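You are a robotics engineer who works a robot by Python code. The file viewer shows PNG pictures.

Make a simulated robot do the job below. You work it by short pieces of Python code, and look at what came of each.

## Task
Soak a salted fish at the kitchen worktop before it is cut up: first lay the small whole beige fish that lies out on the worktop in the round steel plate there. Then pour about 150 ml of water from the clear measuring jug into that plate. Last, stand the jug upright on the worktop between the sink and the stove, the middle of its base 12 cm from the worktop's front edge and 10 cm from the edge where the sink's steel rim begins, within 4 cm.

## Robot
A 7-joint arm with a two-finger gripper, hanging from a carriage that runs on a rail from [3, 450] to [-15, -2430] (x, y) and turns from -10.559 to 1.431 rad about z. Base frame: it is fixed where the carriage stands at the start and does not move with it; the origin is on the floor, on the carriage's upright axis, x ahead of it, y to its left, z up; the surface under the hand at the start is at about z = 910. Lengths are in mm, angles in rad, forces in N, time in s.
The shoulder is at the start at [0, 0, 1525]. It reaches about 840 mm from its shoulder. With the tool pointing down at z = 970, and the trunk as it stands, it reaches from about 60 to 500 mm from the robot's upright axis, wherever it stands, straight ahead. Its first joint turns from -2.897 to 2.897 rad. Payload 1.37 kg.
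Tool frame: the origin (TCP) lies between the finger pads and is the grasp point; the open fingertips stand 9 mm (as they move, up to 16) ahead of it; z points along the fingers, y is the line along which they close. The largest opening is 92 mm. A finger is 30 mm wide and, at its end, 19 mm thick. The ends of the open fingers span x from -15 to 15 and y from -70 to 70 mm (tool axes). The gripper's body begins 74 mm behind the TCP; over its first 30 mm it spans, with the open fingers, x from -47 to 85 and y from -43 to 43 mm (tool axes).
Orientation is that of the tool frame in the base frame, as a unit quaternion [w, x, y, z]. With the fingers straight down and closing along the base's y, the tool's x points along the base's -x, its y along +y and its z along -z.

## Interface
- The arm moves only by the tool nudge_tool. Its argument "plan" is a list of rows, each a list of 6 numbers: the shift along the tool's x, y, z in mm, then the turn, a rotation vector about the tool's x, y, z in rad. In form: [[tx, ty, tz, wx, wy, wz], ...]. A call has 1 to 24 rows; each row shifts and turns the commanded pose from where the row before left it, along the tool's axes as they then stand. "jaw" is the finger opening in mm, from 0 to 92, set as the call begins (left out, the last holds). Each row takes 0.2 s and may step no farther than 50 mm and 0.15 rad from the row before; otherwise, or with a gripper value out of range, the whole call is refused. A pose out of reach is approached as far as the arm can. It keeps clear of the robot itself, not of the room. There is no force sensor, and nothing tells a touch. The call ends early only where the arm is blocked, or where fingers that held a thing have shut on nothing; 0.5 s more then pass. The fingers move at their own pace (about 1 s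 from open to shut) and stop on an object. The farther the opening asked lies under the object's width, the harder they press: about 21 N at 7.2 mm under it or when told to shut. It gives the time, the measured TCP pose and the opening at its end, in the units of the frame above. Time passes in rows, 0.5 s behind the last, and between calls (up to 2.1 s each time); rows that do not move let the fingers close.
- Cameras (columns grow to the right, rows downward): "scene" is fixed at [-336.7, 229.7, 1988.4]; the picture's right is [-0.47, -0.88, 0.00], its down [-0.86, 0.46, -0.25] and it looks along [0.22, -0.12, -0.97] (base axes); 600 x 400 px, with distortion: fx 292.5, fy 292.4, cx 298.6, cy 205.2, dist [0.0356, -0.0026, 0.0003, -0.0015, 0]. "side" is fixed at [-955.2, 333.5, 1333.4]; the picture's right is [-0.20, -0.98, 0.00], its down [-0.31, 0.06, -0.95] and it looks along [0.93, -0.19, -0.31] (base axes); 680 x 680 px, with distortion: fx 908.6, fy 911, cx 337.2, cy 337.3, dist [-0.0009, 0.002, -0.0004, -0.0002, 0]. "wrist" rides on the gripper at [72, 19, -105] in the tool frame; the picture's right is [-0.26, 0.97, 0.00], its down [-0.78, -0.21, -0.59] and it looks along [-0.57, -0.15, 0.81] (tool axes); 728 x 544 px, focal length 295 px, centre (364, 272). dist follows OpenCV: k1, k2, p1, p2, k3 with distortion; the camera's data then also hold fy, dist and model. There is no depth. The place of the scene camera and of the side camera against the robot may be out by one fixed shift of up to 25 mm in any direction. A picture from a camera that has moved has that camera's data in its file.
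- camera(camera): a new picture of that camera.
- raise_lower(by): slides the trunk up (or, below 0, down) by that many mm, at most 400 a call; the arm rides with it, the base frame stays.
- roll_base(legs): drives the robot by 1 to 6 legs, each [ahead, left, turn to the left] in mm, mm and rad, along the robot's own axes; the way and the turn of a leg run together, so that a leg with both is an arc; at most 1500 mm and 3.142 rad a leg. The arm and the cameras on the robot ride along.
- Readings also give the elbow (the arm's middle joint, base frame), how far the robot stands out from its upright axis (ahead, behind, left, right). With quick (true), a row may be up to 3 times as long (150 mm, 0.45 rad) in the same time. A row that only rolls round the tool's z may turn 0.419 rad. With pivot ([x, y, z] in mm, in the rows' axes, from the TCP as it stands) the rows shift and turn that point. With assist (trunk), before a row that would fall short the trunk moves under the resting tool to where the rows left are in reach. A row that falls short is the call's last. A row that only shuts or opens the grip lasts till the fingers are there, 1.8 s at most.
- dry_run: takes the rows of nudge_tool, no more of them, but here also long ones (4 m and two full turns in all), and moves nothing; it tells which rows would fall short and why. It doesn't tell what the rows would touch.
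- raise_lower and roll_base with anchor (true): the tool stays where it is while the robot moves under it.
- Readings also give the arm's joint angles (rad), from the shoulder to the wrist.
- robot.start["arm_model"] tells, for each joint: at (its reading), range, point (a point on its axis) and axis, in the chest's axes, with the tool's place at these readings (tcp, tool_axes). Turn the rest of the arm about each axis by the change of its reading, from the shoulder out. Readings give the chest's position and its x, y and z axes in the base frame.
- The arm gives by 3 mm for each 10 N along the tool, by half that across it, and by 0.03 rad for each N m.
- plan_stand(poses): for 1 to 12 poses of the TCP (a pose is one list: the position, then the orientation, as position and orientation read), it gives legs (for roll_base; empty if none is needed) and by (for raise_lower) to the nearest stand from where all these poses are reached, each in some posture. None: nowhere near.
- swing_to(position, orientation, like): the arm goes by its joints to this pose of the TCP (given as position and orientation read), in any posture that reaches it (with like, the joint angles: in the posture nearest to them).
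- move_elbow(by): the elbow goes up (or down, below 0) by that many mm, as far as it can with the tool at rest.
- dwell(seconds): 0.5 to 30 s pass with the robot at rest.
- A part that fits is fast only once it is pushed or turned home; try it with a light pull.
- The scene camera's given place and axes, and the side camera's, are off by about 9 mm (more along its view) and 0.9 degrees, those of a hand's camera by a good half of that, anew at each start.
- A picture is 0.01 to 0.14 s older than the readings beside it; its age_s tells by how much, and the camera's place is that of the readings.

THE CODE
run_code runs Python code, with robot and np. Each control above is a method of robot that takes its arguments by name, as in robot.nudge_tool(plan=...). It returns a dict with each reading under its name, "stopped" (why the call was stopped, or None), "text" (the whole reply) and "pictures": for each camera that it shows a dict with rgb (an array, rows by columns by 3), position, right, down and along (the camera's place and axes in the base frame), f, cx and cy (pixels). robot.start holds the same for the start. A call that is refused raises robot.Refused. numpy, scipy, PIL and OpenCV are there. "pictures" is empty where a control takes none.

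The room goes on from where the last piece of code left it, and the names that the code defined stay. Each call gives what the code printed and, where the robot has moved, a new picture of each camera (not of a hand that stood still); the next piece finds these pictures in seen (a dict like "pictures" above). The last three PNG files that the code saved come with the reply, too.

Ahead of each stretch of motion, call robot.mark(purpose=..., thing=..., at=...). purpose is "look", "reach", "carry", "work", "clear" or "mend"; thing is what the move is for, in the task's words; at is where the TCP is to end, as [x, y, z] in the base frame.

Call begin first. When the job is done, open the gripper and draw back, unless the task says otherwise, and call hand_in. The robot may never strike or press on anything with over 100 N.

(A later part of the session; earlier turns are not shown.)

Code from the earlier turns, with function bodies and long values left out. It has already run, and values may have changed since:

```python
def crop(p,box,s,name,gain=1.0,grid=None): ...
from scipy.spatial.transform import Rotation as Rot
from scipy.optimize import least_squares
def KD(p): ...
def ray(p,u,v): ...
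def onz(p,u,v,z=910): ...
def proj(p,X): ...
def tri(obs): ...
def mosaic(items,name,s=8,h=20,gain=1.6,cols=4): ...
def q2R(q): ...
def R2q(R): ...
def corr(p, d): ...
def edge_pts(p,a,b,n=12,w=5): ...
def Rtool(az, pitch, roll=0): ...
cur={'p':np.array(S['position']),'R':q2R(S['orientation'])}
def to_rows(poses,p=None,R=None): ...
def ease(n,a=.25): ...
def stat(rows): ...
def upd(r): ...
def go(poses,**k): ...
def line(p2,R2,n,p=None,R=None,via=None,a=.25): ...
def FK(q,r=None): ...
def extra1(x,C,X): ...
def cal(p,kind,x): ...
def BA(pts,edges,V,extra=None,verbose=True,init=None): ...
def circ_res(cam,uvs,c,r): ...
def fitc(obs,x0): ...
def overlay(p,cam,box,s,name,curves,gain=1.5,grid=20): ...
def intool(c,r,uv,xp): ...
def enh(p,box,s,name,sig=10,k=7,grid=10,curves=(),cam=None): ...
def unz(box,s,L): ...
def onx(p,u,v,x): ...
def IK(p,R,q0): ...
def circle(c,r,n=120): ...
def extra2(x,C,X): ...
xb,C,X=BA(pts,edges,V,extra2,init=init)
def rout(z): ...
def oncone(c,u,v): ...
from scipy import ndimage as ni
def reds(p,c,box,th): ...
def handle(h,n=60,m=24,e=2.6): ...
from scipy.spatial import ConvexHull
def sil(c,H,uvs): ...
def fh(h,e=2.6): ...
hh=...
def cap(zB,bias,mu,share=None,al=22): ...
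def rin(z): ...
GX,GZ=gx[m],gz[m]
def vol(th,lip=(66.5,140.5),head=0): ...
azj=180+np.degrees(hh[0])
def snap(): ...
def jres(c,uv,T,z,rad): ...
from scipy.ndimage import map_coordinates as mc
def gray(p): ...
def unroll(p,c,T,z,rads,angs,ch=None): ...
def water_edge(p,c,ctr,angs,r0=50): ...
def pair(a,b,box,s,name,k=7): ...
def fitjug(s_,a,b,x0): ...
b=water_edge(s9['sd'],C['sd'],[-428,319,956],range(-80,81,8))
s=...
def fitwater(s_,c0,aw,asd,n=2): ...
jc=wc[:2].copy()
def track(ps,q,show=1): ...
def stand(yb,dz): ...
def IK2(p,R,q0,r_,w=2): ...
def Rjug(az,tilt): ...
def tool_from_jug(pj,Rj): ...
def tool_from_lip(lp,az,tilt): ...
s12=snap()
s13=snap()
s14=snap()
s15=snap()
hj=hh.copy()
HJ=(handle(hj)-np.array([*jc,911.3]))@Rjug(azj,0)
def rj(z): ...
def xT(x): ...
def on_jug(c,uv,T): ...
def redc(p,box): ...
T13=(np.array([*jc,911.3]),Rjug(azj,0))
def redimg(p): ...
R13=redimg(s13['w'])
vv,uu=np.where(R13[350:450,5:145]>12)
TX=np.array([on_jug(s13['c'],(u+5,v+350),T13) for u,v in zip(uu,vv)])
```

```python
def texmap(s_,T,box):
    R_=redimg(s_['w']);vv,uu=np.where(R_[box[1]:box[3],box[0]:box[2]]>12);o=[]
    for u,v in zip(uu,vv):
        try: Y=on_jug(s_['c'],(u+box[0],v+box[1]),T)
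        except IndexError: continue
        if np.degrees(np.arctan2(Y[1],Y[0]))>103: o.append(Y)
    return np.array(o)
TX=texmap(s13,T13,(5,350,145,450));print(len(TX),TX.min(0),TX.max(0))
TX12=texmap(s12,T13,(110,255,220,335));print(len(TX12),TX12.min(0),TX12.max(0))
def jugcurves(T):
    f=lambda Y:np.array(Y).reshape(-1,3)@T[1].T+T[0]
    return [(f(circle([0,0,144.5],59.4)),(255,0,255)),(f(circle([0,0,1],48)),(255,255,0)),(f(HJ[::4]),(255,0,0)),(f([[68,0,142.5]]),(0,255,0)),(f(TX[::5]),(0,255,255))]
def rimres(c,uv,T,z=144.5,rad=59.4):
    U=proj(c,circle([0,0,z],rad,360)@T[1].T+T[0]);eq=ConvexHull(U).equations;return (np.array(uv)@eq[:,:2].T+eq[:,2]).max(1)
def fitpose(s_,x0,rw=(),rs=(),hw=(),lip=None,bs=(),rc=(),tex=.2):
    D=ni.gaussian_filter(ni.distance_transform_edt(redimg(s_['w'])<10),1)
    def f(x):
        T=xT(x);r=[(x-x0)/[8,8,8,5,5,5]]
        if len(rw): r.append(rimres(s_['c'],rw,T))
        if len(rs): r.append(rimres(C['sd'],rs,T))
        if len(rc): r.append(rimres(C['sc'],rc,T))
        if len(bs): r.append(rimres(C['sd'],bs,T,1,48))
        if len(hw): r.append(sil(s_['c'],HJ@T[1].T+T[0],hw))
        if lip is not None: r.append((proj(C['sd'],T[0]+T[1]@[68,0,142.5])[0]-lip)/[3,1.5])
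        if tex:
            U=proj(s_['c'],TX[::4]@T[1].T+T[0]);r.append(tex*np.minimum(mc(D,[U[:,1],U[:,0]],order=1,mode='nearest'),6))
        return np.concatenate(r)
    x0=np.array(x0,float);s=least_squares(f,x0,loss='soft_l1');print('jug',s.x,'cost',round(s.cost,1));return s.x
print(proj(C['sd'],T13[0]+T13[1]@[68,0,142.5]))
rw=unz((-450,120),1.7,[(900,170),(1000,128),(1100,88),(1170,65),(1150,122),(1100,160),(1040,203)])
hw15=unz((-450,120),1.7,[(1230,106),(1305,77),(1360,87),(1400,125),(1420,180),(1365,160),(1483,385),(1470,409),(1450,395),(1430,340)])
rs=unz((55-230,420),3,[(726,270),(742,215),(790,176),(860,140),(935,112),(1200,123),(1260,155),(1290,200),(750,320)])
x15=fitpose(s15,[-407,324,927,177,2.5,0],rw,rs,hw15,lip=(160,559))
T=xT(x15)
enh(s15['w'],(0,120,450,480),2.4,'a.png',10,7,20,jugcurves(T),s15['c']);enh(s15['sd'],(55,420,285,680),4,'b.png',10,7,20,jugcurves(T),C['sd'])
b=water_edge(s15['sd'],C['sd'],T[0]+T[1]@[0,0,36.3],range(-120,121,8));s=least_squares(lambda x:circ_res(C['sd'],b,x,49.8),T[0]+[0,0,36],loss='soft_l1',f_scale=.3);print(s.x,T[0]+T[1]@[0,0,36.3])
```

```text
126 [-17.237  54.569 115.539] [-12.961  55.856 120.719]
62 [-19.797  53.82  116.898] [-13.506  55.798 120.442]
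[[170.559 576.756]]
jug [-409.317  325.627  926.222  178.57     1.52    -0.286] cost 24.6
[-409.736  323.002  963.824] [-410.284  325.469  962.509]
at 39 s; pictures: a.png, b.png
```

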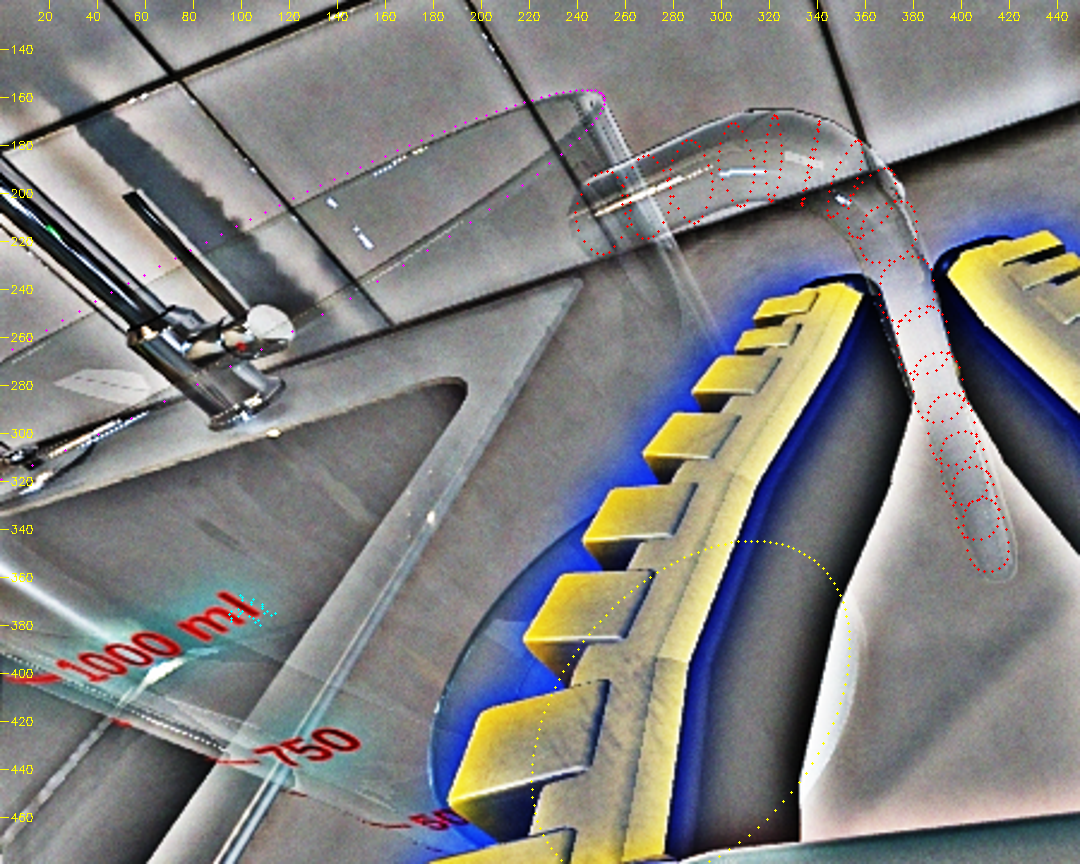

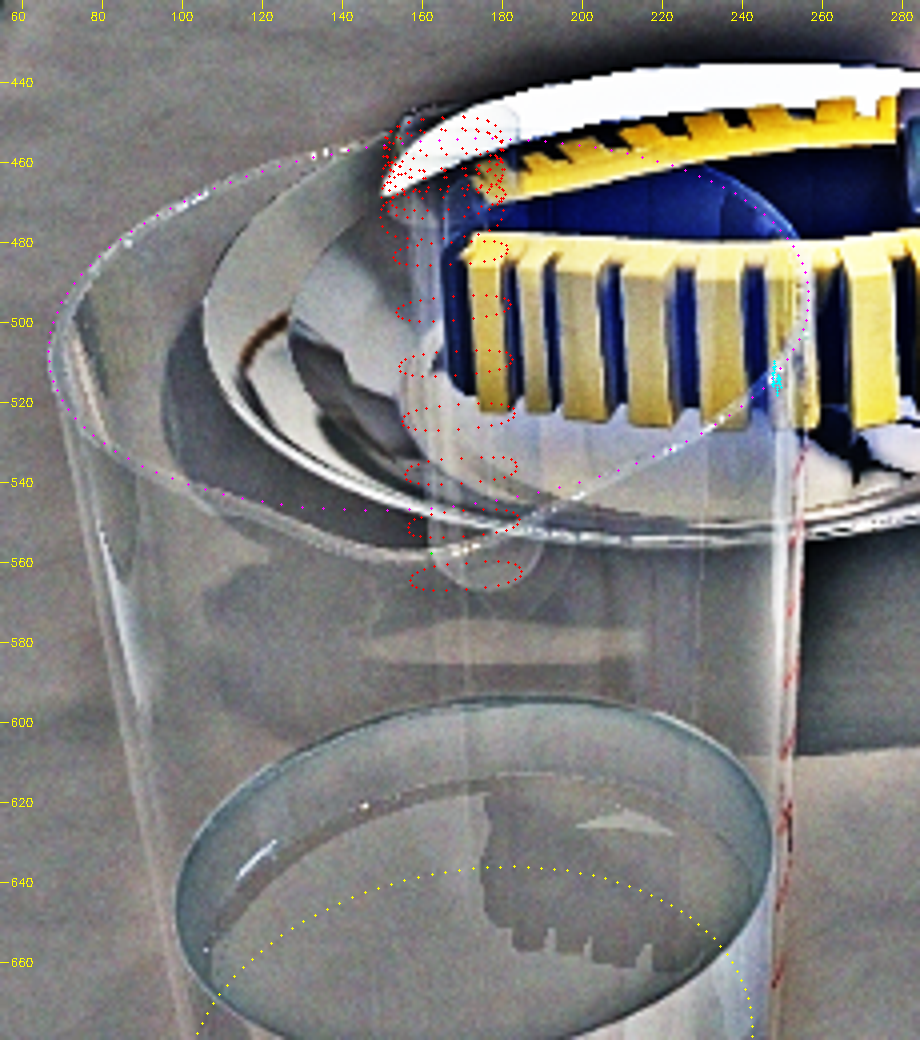

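```python
pj=np.array([-408.5,323,927.5]);Rj=Rjug(177.3,2.3)
G=(Rj.T@(s15['p']-pj),Rj.T@s15['R']);LIP=np.array([68,0,142.5])
def jug_from_tool(p,R):
    Rj=R@G[1].T;return p-Rj@G[0],Rj
body=np.vstack([circle([0,0,z],rj(z)+1,36) for z in np.linspace(0,144,25)]+[LIP[None]])
PC=np.array([-148,256.])
def clear(p,R):
    pj,Rj=jug_from_tool(p,R);Y=body@Rj.T+pj;d=np.hypot(*(Y[:,:2]-PC).T);return (Y[:,2]-np.where(d<130,938,911)).min()
def lipz(t): return np.interp(t,[50,60,70,75,85],[1024,999,977,968,960])
azp=160;LXY=np.array([-126,272.])
pe,Re=tool_from_lip([*LXY,lipz(50)],azp,50);print(pe)
n=24;pp=line(pe,Re,n,via=[cur['p']+[0,0,55],pe+[-200,50,-15]],a=.3);ps=[]
for (p_,_),s in zip(pp,ease(n,.3)):
    u=np.clip((s-.3)/.7,0,1);t=2.3+(50-2.3)*u**1.7
    ps.append((p_,Rjug(177.3+(azp-177.3)*s,t)@G[1]))
    pj_,Rj_=jug_from_tool(*ps[-1]);print(round(t),(pj_+Rj_@LIP).round(),round(clear(*ps[-1])),end=' | ')
rows=to_rows(ps);stat(rows);d=robot.dry_run(plan=rows)['text'];print(d)
d2=robot.dry_run(plan=to_rows(ps[1::2]+[tool_from_lip([*LXY,lipz(t)],azp,t) for t in(60,70,82)]))['text'];print(d2)
if 'every row' in d and 'every row' in d2 and min(clear(*x) for x in ps)>10:
    robot.mark(purpose='carry',thing='clear measuring jug',at=pe.tolist())
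    r=go(ps);s16=snap();T=jug_from_tool(cur['p'],cur['R'])
    pair(s15['w'],s16['w'],(0,120,450,480),1.7,'a.png')
    enh(s16['sd'],(140,270,380,520),4,'b.png',10,7,20);enh(s16['sd'],(140,270,380,520),4,'c.png',10,7,20,jugcurves(T),C['sd'])
```

```text
[   6.182  214.019 1119.81 ]
2 [-482.  327. 1069.] 16 | 2 [-481.  327. 1073.] 21 | 2 [-479.  327. 1080.] 28 | 2 [-474.  327. 1089.] 37 | 2 [-465.  326. 1099.] 46 | 2 [-451.  323. 1108.] 55 | 2 [-434.  321. 1116.] 64 | 2 [-414.  317. 1124.] 71 | 2 [-394.  314. 1129.] 66 | 4 [-374.  310. 1131.] 57 | 5 [-354.  307. 1130.] 57 | 8 [-334.  304. 1126.] 54 | 11 [-314.  302. 1119.] 45 | 15 [-293.  299. 1111.] 40 | 19 [-272.  296. 1101.] 35 | 24 [-249.  293. 1089.] 28 | 29 [-224.  289. 1076.] 22 | 34 [-201.  286. 1063.] 17 | 39 [-179.  282. 1051.] 14 | 43 [-161.  279. 1042.] 11 | 46 [-146.  276. 1034.] 10 | 48 [-135.  274. 1028.] 9 | 50 [-128.  272. 1025.] 13 | 50 [-126.  272. 1024.] 16 | 24 rows; max step 21.7 0.092
every row is in reach
every row is in reach
at 39 s; pictures: scene, wrist, side
```

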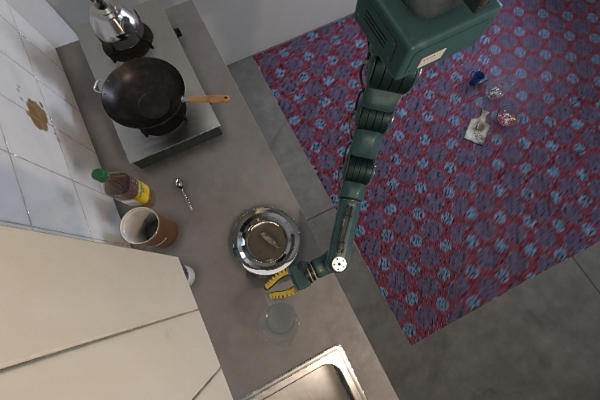

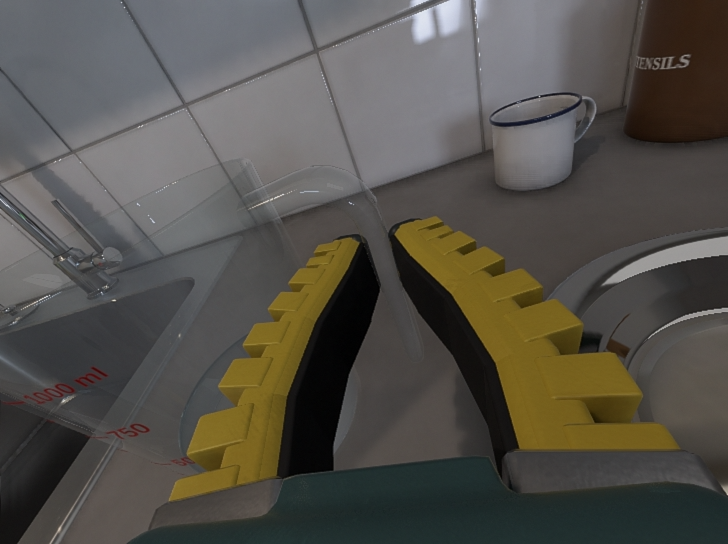

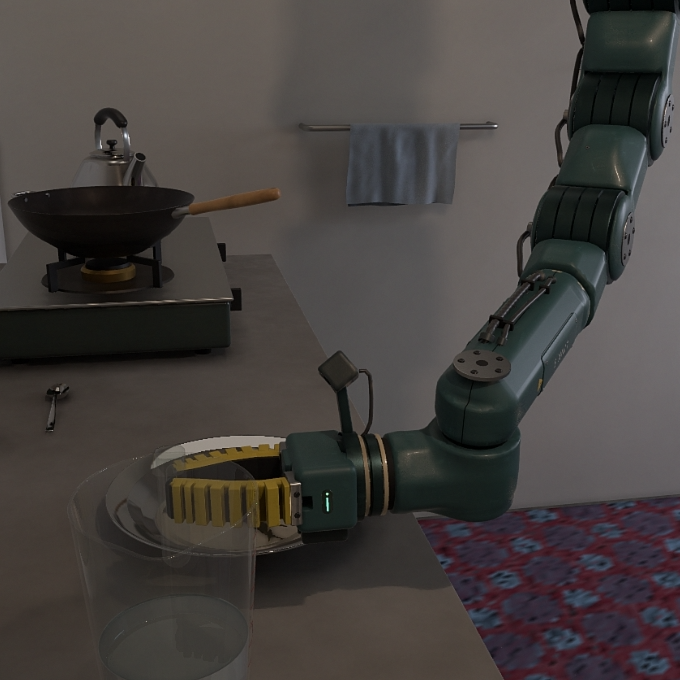

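```python
pe,Re=tool_from_lip([*LXY,1042],azp,48)
n=24;pp=line(pe,Re,n,via=[cur['p']+[0,0,55],pe+[-200,50,-15]],a=.3);ps=[]
for (p_,_),s in zip(pp,ease(n,.3)):
    u=np.clip((s-.3)/.7,0,1);t=2.3+(48-2.3)*u**2
    ps.append((p_,Rjug(177.3+(azp-177.3)*s,t)@G[1]))
print([round(clear(*x)) for x in ps])
d=robot.dry_run(plan=to_rows(ps))['text'];print(d)
if 'every row' in d and min(clear(*x) for x in ps)>14:
    robot.mark(purpose='carry',thing='clear measuring jug',at=pe.tolist())
    r=go(ps);s16=snap();T=jug_from_tool(cur['p'],cur['R'])
    pair(s15['w'],s16['w'],(0,120,450,480),1.7,'a.png')
    enh(s16['sd'],(140,230,380,480),4,'b.png',10,7,20);enh(s16['sd'],(140,230,380,480),4,'c.png',10,7,20,jugcurves(T),C['sd'])
```

```text
[16, 21, 28, 37, 47, 57, 67, 76, 83, 64, 67, 67, 61, 57, 52, 47, 40, 34, 30, 27, 25, 24, 27, 30]
every row is in reach
24 rows; max step 22.1 0.093
time: 44.5
position: [8.8, 211.3, 1131.6]
orientation: [-0.159, 0.396, 0.593, 0.683]
grip_width: 2.7
joint angles: [-1.871, -1.091, 1.148, 1.62, 1.735, 0.665, 0.623]
elbow: [27.3, -281.0, 1199.1]
joints allow a turn about the tool's z of: [2.618, -3.665]
trunk travel left (down, up): [-464.0, 196.0]
robot x, y, heading: [-1.7, -195.2, -0.002]
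stands out: [286.0, 120.0, 425.0, 209.0]
chest position: [-0.8, -191.5, 1424.8]
chest axes: [[1.0, -0.0032, 0.0], [0.0032, 1.0, -0.0002], [0.0, 0.0002, 1.0]]
at 44 s; pictures: scene, wrist, side, a.png, b.png, c.png
```

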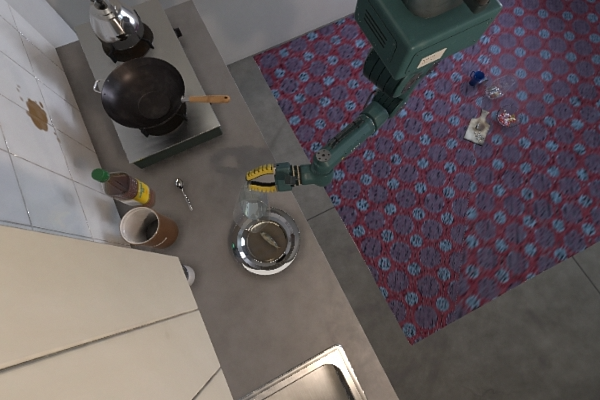

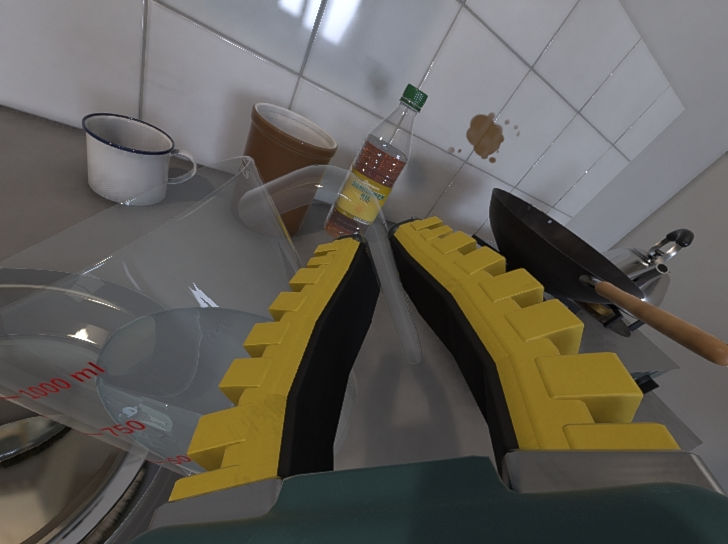

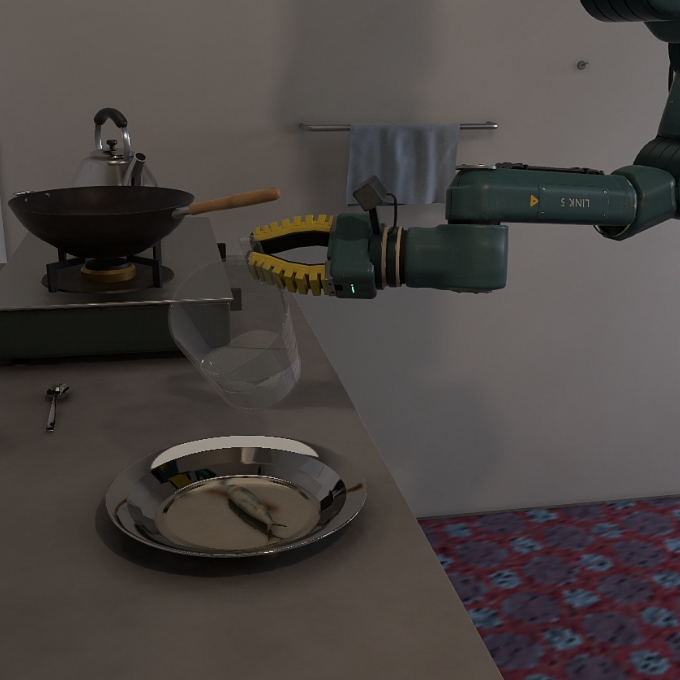

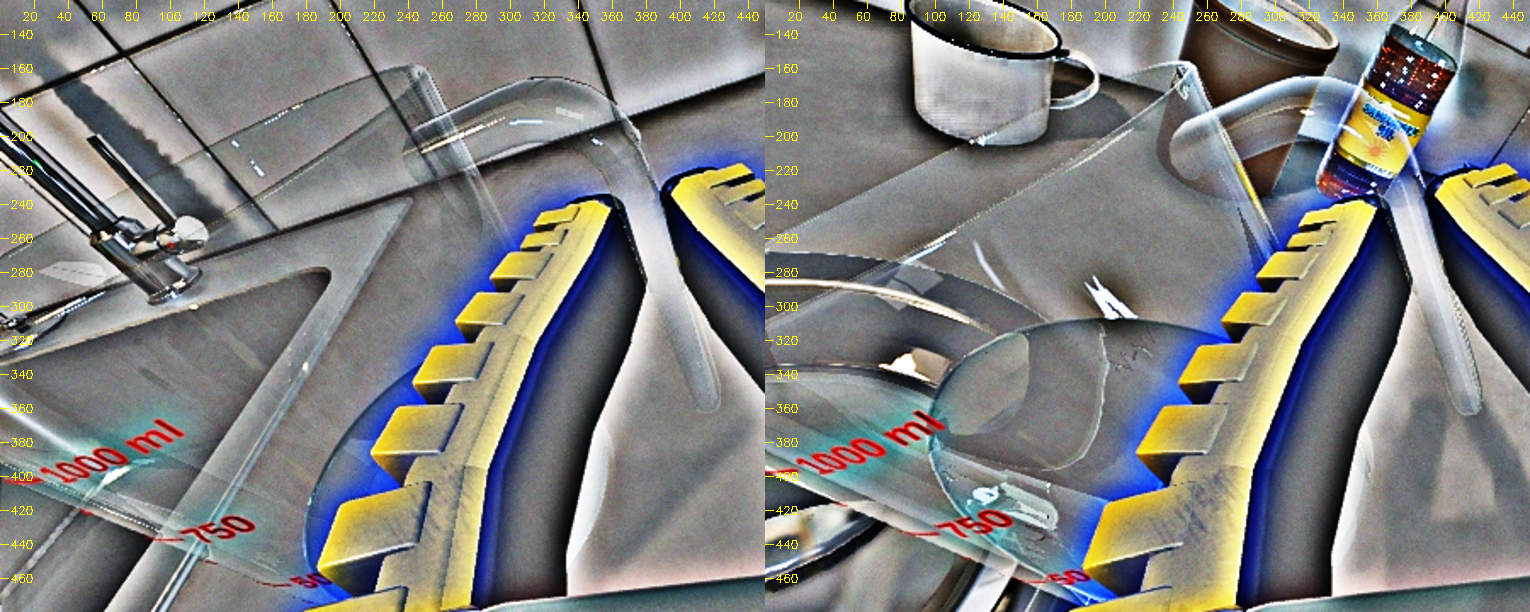

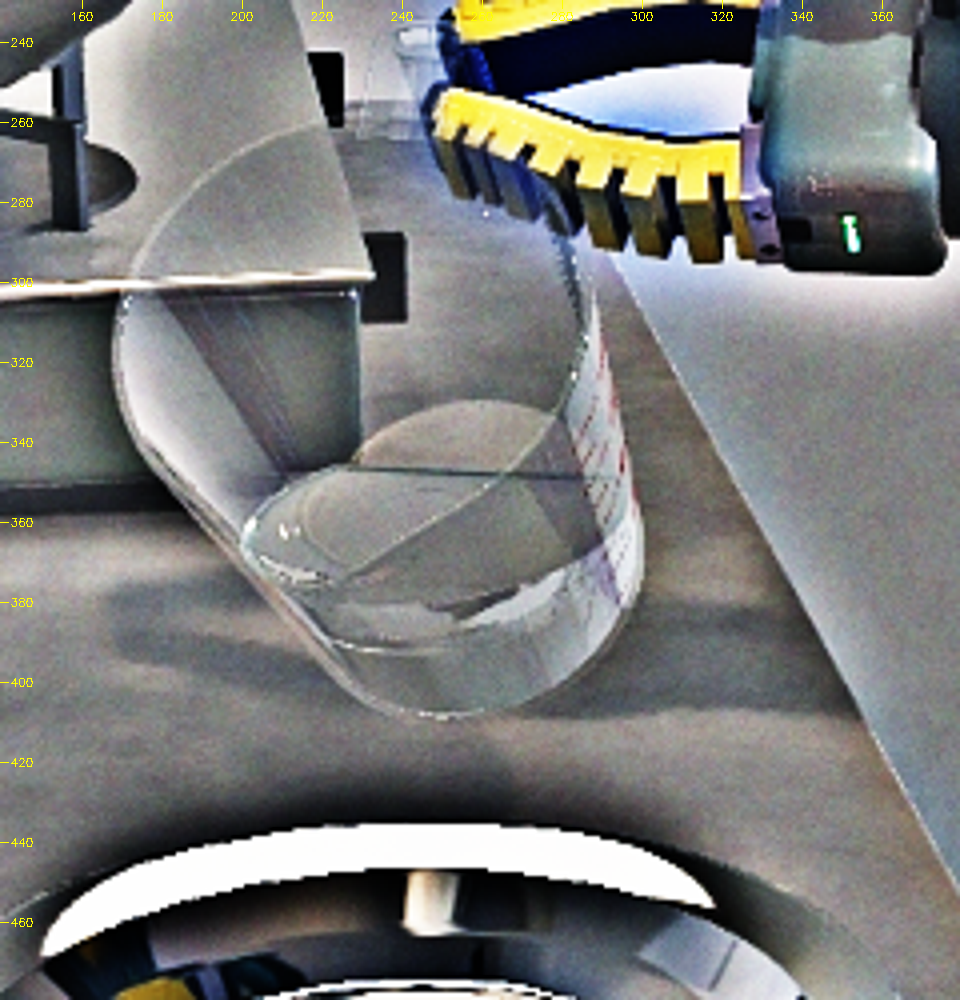

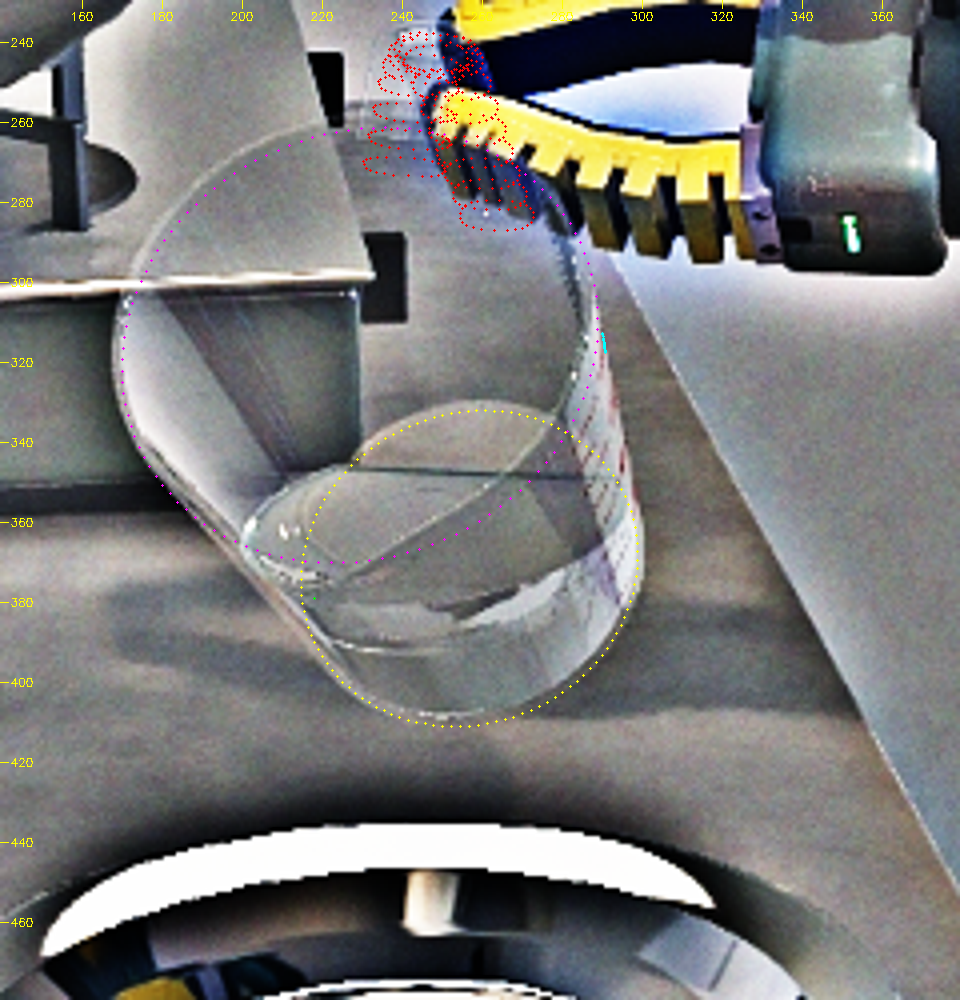

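```python
def Tx(T): return np.r_[T[0],Rot.from_matrix(T[1]).as_euler('ZYX',degrees=True)]
def volume(T,uvs,fz=2.0):
    zs=[]
    for uv in uvs:
        o,d=ray(C['sd'],*uv);o_=T[1].T@(o-T[0]);d_=T[1].T@d;t=(fz-o_[2])/d_[2];zs.append((o+t*d)[2])
    zl=np.mean(zs);zz=T[0][2]+T[1][2,0]*GX+T[1][2,2]*(GZ+fz);lip=T[0]+T[1]@LIP
    v=2*(zz<zl).sum()/1000;print('level',np.round(zs,1),'lip',lip,'vol',v);return v
b=(140,230)
rs=unz(b,4,[(112,350),(122,298),(150,235),(200,178),(260,142),(320,126),(125,415),(160,475),(570,240),(590,300),(580,378),(555,420)])
bs=unz(b,4,[(340,680),(385,710),(440,720),(500,712),(560,683),(610,638),(640,580)])
rw=unz((-450,120),1.7,[(770,242),(900,172),(1100,84),(1180,61),(1150,115),(1050,180),(930,245),(800,312)])
hw_=unz((-450,120),1.7,[(1230,104),(1300,76),(1482,400),(1468,416),(1448,400),(1428,340),(1458,300)])
x0=Tx(jug_from_tool(cur['p'],cur['R']));print(x0)
x16=fitpose(s16,x0,rw,rs,hw_,bs=bs,tex=0)
wl=unz(b,4,[(360,467),(570,476)])
volume(xT(x16),wl);volume(xT(x0),wl)
x16b=fitpose(s16,x0,(),rs,(),bs=bs,tex=0);volume(xT(x16b),wl)
print(volume(xT(x16),unz(b,4,[(485,400)])))
```

```text
[ 15.257 219.276 996.067 159.631  47.666  -0.275]
jug [ 12.032 221.195 998.373 160.748  46.452   0.805] cost 11.8
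level [1019.2 1020. ] lip [-129.036  272.582 1047.254] vol 235.064
level [1017.9 1018.6] lip [-126.664  271.24  1041.766] vol 253.044
jug [ 13.256 220.229 998.247 159.242  46.775   0.118] cost 4.4
level [1018.7 1019.7] lip [-127.283  273.811 1046.291] vol 234.678
level [1036.1] lip [-129.036  272.582 1047.254] vol 419.254
419.254
at 44 s; pictures: none, as the robot has not moved
```

```python
xm=(x16+x16b)/2;T=xT(xm);G=(T[1].T@(s16['p']-T[0]),T[1].T@s16['R'])
l0=T[0]+T[1]@LIP
ts=[47.5,49.3,51.7,54.1,56.3,58.2,59.7,60.8,61.7,62.5,63.2,63.9,64.5,65.1,65.6,66]
def lz(t): return np.interp(t,[xm[4],60,70,75,85],[l0[2],1001,979,970,962])
ps=[tool_from_lip([*LXY,lz(t)],azp,t) for t in ts];print([round(clear(*x)) for x in ps])
robot.mark(purpose='work',thing='water from the clear measuring jug into the round steel plate',at=ps[-1][0].tolist())
r=go(ps);s17=snap();T=jug_from_tool(cur['p'],cur['R']);print(Tx(T))
enh(s17['sd'],(140,270,380,500),4,'a.png',10,7,20);crop(s17['sd'],(90,400,390,580),4,'b.png',1.6,20)
```

```text
[28, 28, 28, 24, 22, 21, 19, 18, 18, 19, 18, 20, 20, 20, 19, 19]
16 rows; max step 4.8 0.042
time: 48.1
position: [-26.1, 223.0, 1116.8]
orientation: [-0.042, 0.289, 0.648, 0.704]
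grip_width: 2.7
joint angles: [-2.011, -0.986, 1.157, 1.477, 1.656, 0.799, 0.363]
elbow: [28.7, -253.4, 1191.7]
joints allow a turn about the tool's z of: [2.967, -3.491]
trunk travel left (down, up): [-464.0, 196.0]
robot x, y, heading: [-1.7, -195.2, -0.002]
stands out: [286.0, 150.0, 436.0, 200.0]
chest position: [-0.8, -191.5, 1424.8]
chest axes: [[1.0, -0.0032, 0.0], [0.0032, 1.0, -0.0002], [0.0, 0.0002, 1.0]]
[ 19.6   218.227 991.268 159.502  66.005  -0.396]
at 49 s; pictures: scene, wrist, side, a.png, b.png
```

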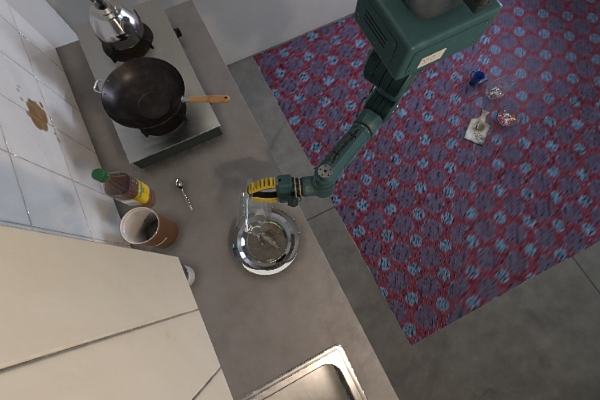

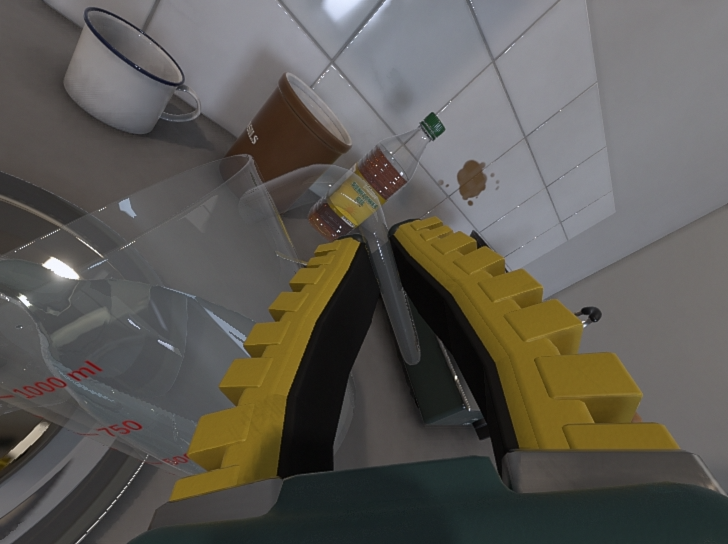

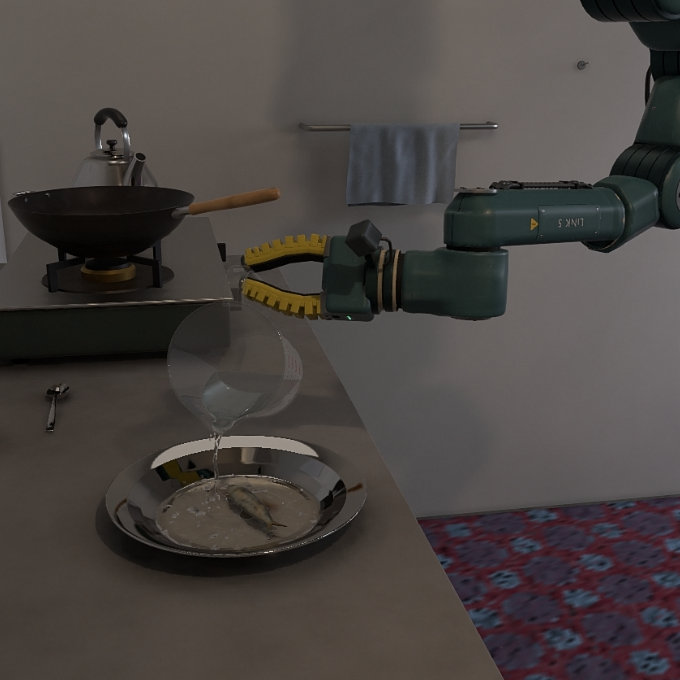

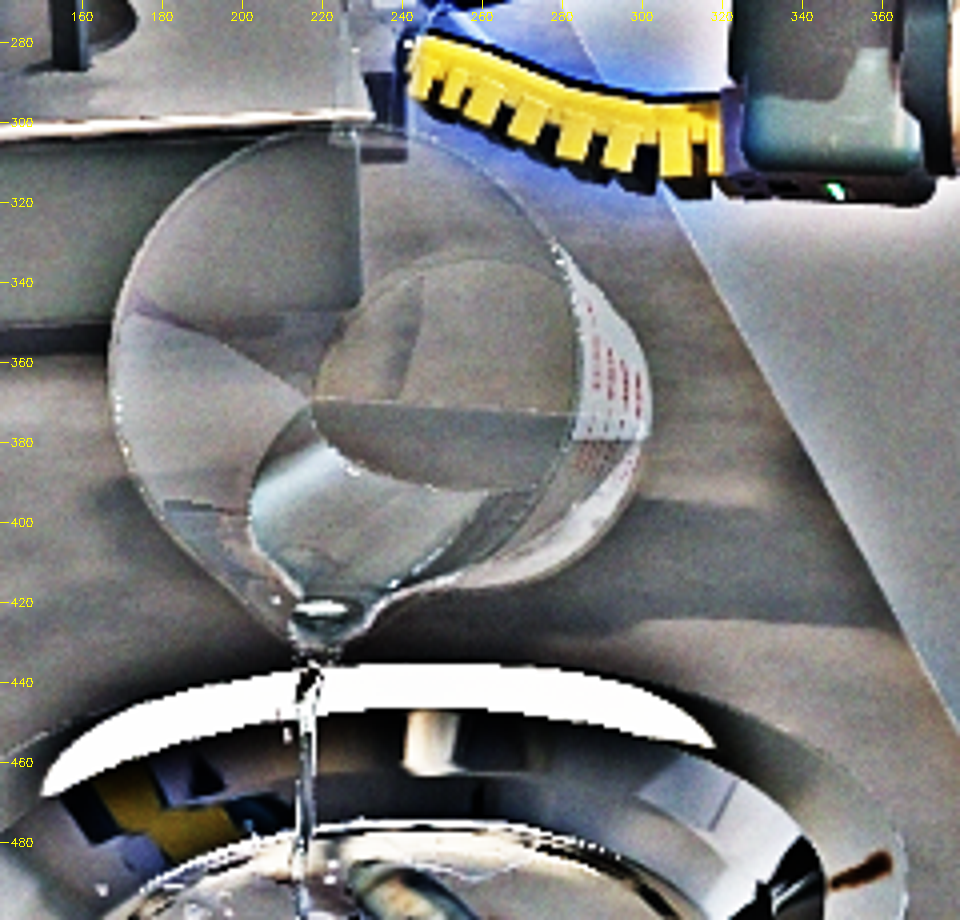

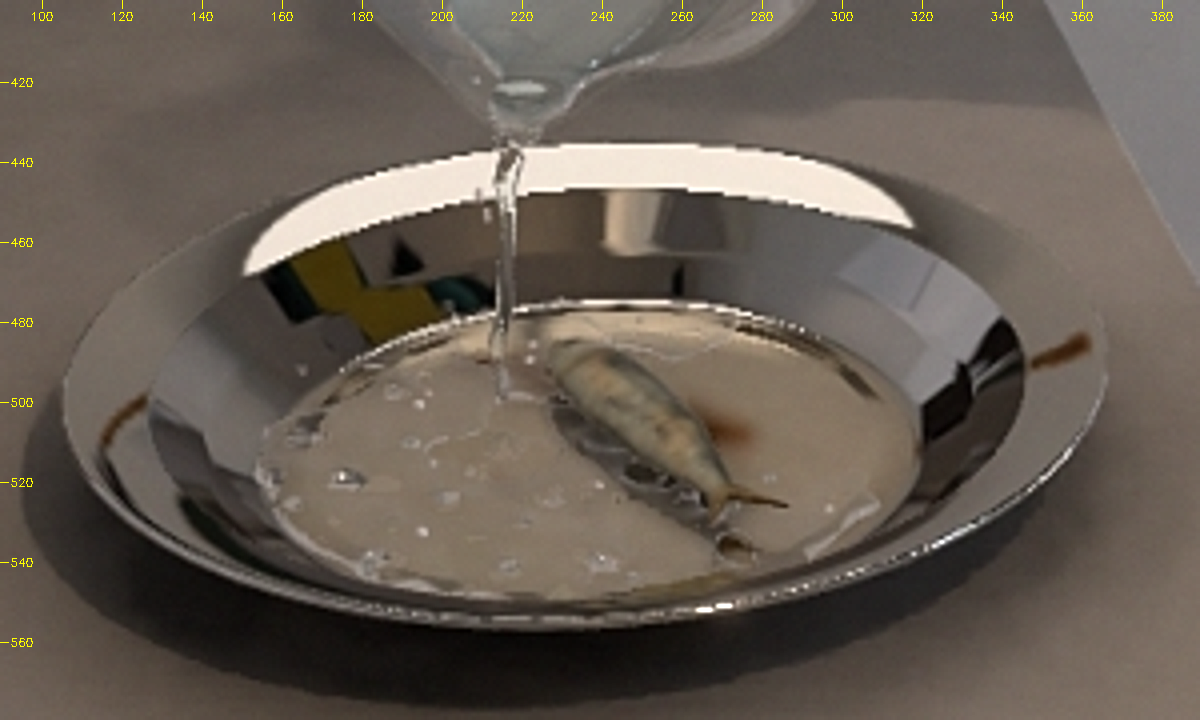

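```python
b=(140,270)
rs=unz(b,4,[(107,370),(120,300),(155,225),(210,168),(280,133),(400,135),(470,168),(520,208),(560,265),(125,470),(160,530)])
bs=unz(b,4,[(650,390),(650,440),(632,495),(595,543),(545,575),(625,320)])
x0=Tx(jug_from_tool(s17['p'],s17['R']));x17=fitpose(s17,x0,(),rs,(),bs=bs,tex=0)
wl=unz(b,4,[(320,399),(570,413)])
volume(xT(x17),wl);volume(xT(x0),wl)
s18=snap();print(np.abs(s18['sd']['rgb'].astype(int)-s17['sd']['rgb']).mean())
enh(s18['sd'],(140,270,380,500),4,'a.png',10,7,20,jugcurves(xT(x17)),C['sd']);crop(s18['sd'],(90,400,390,580),4,'b.png',1.6,20)
```

```text
jug [ 19.127 214.046 991.475 158.564  65.565   0.594] cost 2.2
level [993.4 994.7] lip [-127.273  273.11   988.509] vol 213.226
level [994.3 994.7] lip [-128.586  272.575  987.09 ] vol 227.3
1.0356134659746252
at 53 s; pictures: a.png, b.png
```

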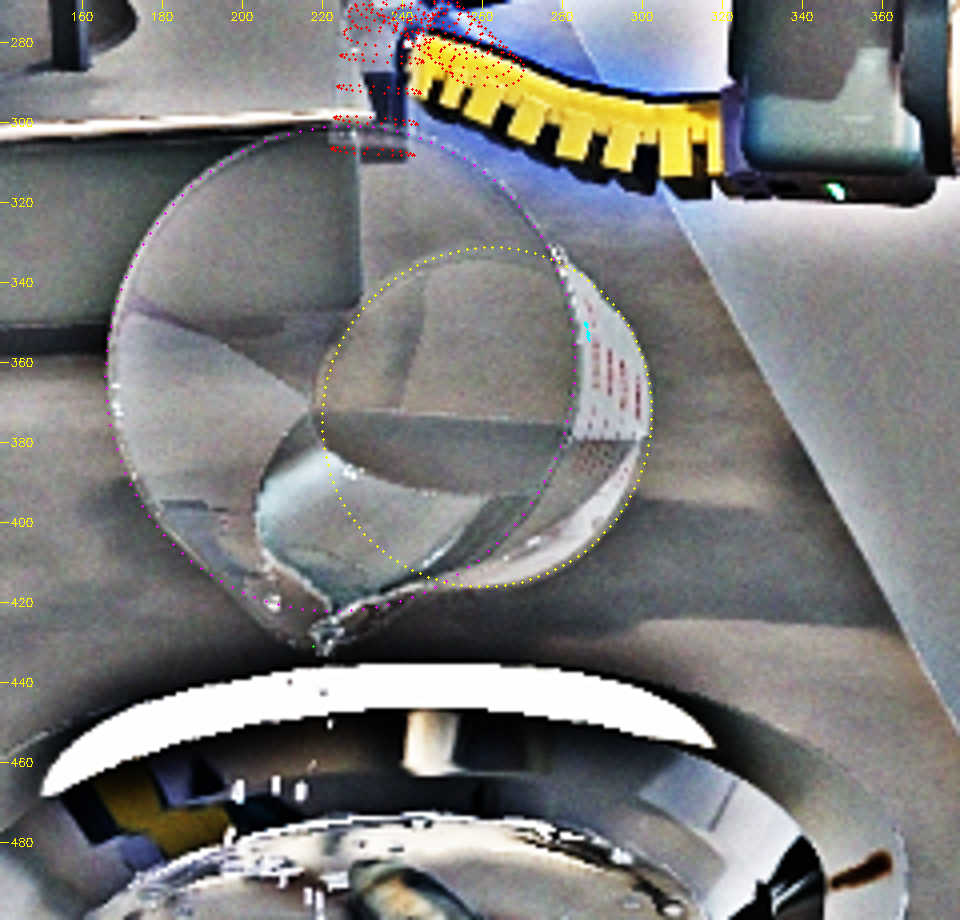

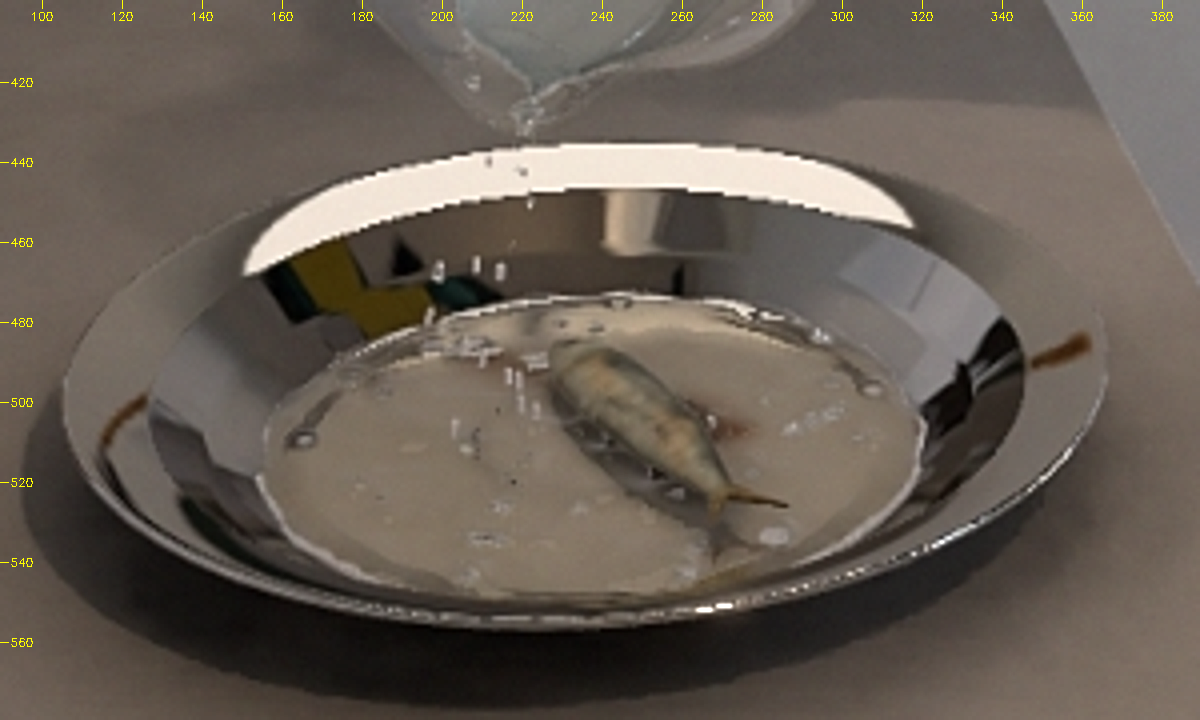

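```python
def fit2(s_,rs,fl,bs,fz,fr=46.5,br=49.5):
    x0=Tx(jug_from_tool(s_['p'],s_['R']))
    def f(x):
        T=xT(x);pin=T[0]+T[1]@G[0]-s_['p']
        return np.r_[pin/2.,(x[3:]-x0[3:])/2,rimres(C['sd'],rs,T)*2,rimres(C['sd'],fl,T,fz,fr)*2,rimres(C['sd'],bs,T,3,br)*2]
    s=least_squares(f,x0,loss='soft_l1');return s.x,s.cost
b16=(140,230);b17=(140,270)
D16=(unz(b16,4,[(112,350),(122,298),(150,235),(200,178),(260,142),(320,126),(125,415),(160,475),(570,240),(590,300),(580,378),(555,420)]),unz(b16,4,[(358,458),(385,430),(430,407),(485,399),(530,405),(560,418)]),unz(b16,4,[(340,680),(385,710),(440,720),(500,712),(560,683),(610,638),(640,580)]))
D17=(unz(b17,4,[(107,370),(120,300),(155,225),(210,168),(280,133),(400,135),(470,168),(520,208),(560,265),(125,470),(160,530)]),unz(b17,4,[(314,395),(325,345),(355,303),(400,274),(450,260),(500,260),(550,275)]),unz(b17,4,[(650,390),(650,440),(632,495),(595,543),(545,575),(625,320)]))
def vol2(T,uvs,fz,pr=True):
    zs=[]
    for uv in uvs:
        o,d=ray(C['sd'],*uv);o_=T[1].T@(o-T[0]);d_=T[1].T@d;zs.append((o+(fz-o_[2])/d_[2]*d)[2])
    zl=np.mean(zs);zz=T[0][2]+T[1][2,0]*GX+T[1][2,2]*(GZ+2);v=2*((zz<zl)&(GZ+2>fz)).sum()/1000
    return round(v,1),round(zl-(T[0]+T[1]@LIP)[2],1)
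for fz in(2,3,4):
    best=min(((fit2(s16,*D16,fz,fr,br)[1]+fit2(s17,*D17,fz,fr,br)[1],fr,br) for fr in(45,46,47,48) for br in(48,49,50)))
    xa=fit2(s16,*D16,fz,*best[1:])[0];xc=fit2(s17,*D17,fz,*best[1:])[0]
    print(fz,best,'upright',round(2*((GZ+2<36.3)&(GZ+2>fz)).sum()/1000+2.3),xa[3:],vol2(xT(xa),unz(b16,4,[(360,467),(570,476)]),fz),xc[3:],vol2(xT(xc),unz(b17,4,[(320,399),(570,413)]),fz),vol2(xT(xc),unz(b17,4,[(318,410),(570,425)]),fz))
for th in np.arange(65,75,1.): print(th,vol(th,head=2),vol(th,head=3),vol(th,head=4))
```

```text
2 (np.float64(35.239666849144236), 47, 50) upright 253 [159.884  47.714   0.732] (np.float64(225.9), np.float64(-26.1)) [159.576  65.285  -0.006] (np.float64(221.7), np.float64(5.8)) (np.float64(187.7), np.float64(2.9))
3 (np.float64(34.30418049874478), 47, 50) upright 246 [159.857  47.558   0.74 ] (np.float64(224.3), np.float64(-26.0)) [159.523  65.249   0.028] (np.float64(222.2), np.float64(6.1)) (np.float64(188.3), np.float64(3.2))
4 (np.float64(34.10224130608924), 47, 50) upright 239 [159.84   47.406   0.761] (np.float64(222.8), np.float64(-25.9)) [159.47   65.213   0.066] (np.float64(222.5), np.float64(6.4)) (np.float64(188.8), np.float64(3.5))
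65.0 198.38 209.918 221.44
66.0 180.478 191.496 202.876
67.0 163.092 173.756 184.792
68.0 146.376 156.55 167.386
69.0 130.294 140.158 150.51
70.0 114.82 124.486 134.448
71.0 100.32 109.32 118.824
72.0 86.456 94.952 104.02
73.0 73.402 81.322 89.846
74.0 61.254 68.454 76.454
at 53 s; pictures: none, as the robot has not moved
```

```python
ts=[66.5,67.2,67.9,68.6,69.3,70,70.6,71]
def lz(t): return np.interp(t,[66,71,75],[987,971,964])
ps=[tool_from_lip([-128,272.3,lz(t)],159.6,t) for t in ts];print([round(clear(*x)) for x in ps])
robot.mark(purpose='work',thing='water from the clear measuring jug into the round steel plate',at=ps[-1][0].tolist())
r=go(ps+[ps[-1]]*6);s19=snap();T=jug_from_tool(cur['p'],cur['R']);print(Tx(T))
enh(s19['sd'],(140,270,380,500),4,'a.png',10,7,20);crop(s19['sd'],(90,400,390,580),4,'b.png',1.6,20)
```

```text
[17, 16, 16, 15, 14, 13, 13, 12]
14 rows; max step 1.9 0.012
time: 55.8
position: [-34.7, 227.3, 1110.4]
orientation: [-0.01, 0.262, 0.662, 0.702]
grip_width: 2.7
joint angles: [-2.047, -0.948, 1.161, 1.428, 1.649, 0.84, 0.286]
elbow: [26.5, -244.9, 1190.1]
joints allow a turn about the tool's z of: [2.967, -3.491]
trunk travel left (down, up): [-464.0, 196.0]
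robot x, y, heading: [-1.7, -195.2, -0.002]
stands out: [286.0, 161.0, 440.0, 195.0]
chest position: [-0.8, -191.5, 1424.8]
chest axes: [[1.0, -0.0033, 0.0], [0.0033, 1.0, -0.0001], [0.0, 0.0001, 1.0]]
[ 20.803 217.678 989.171 160.739  71.041   1.043]
at 57 s; pictures: scene, wrist, side, a.png, b.png
```

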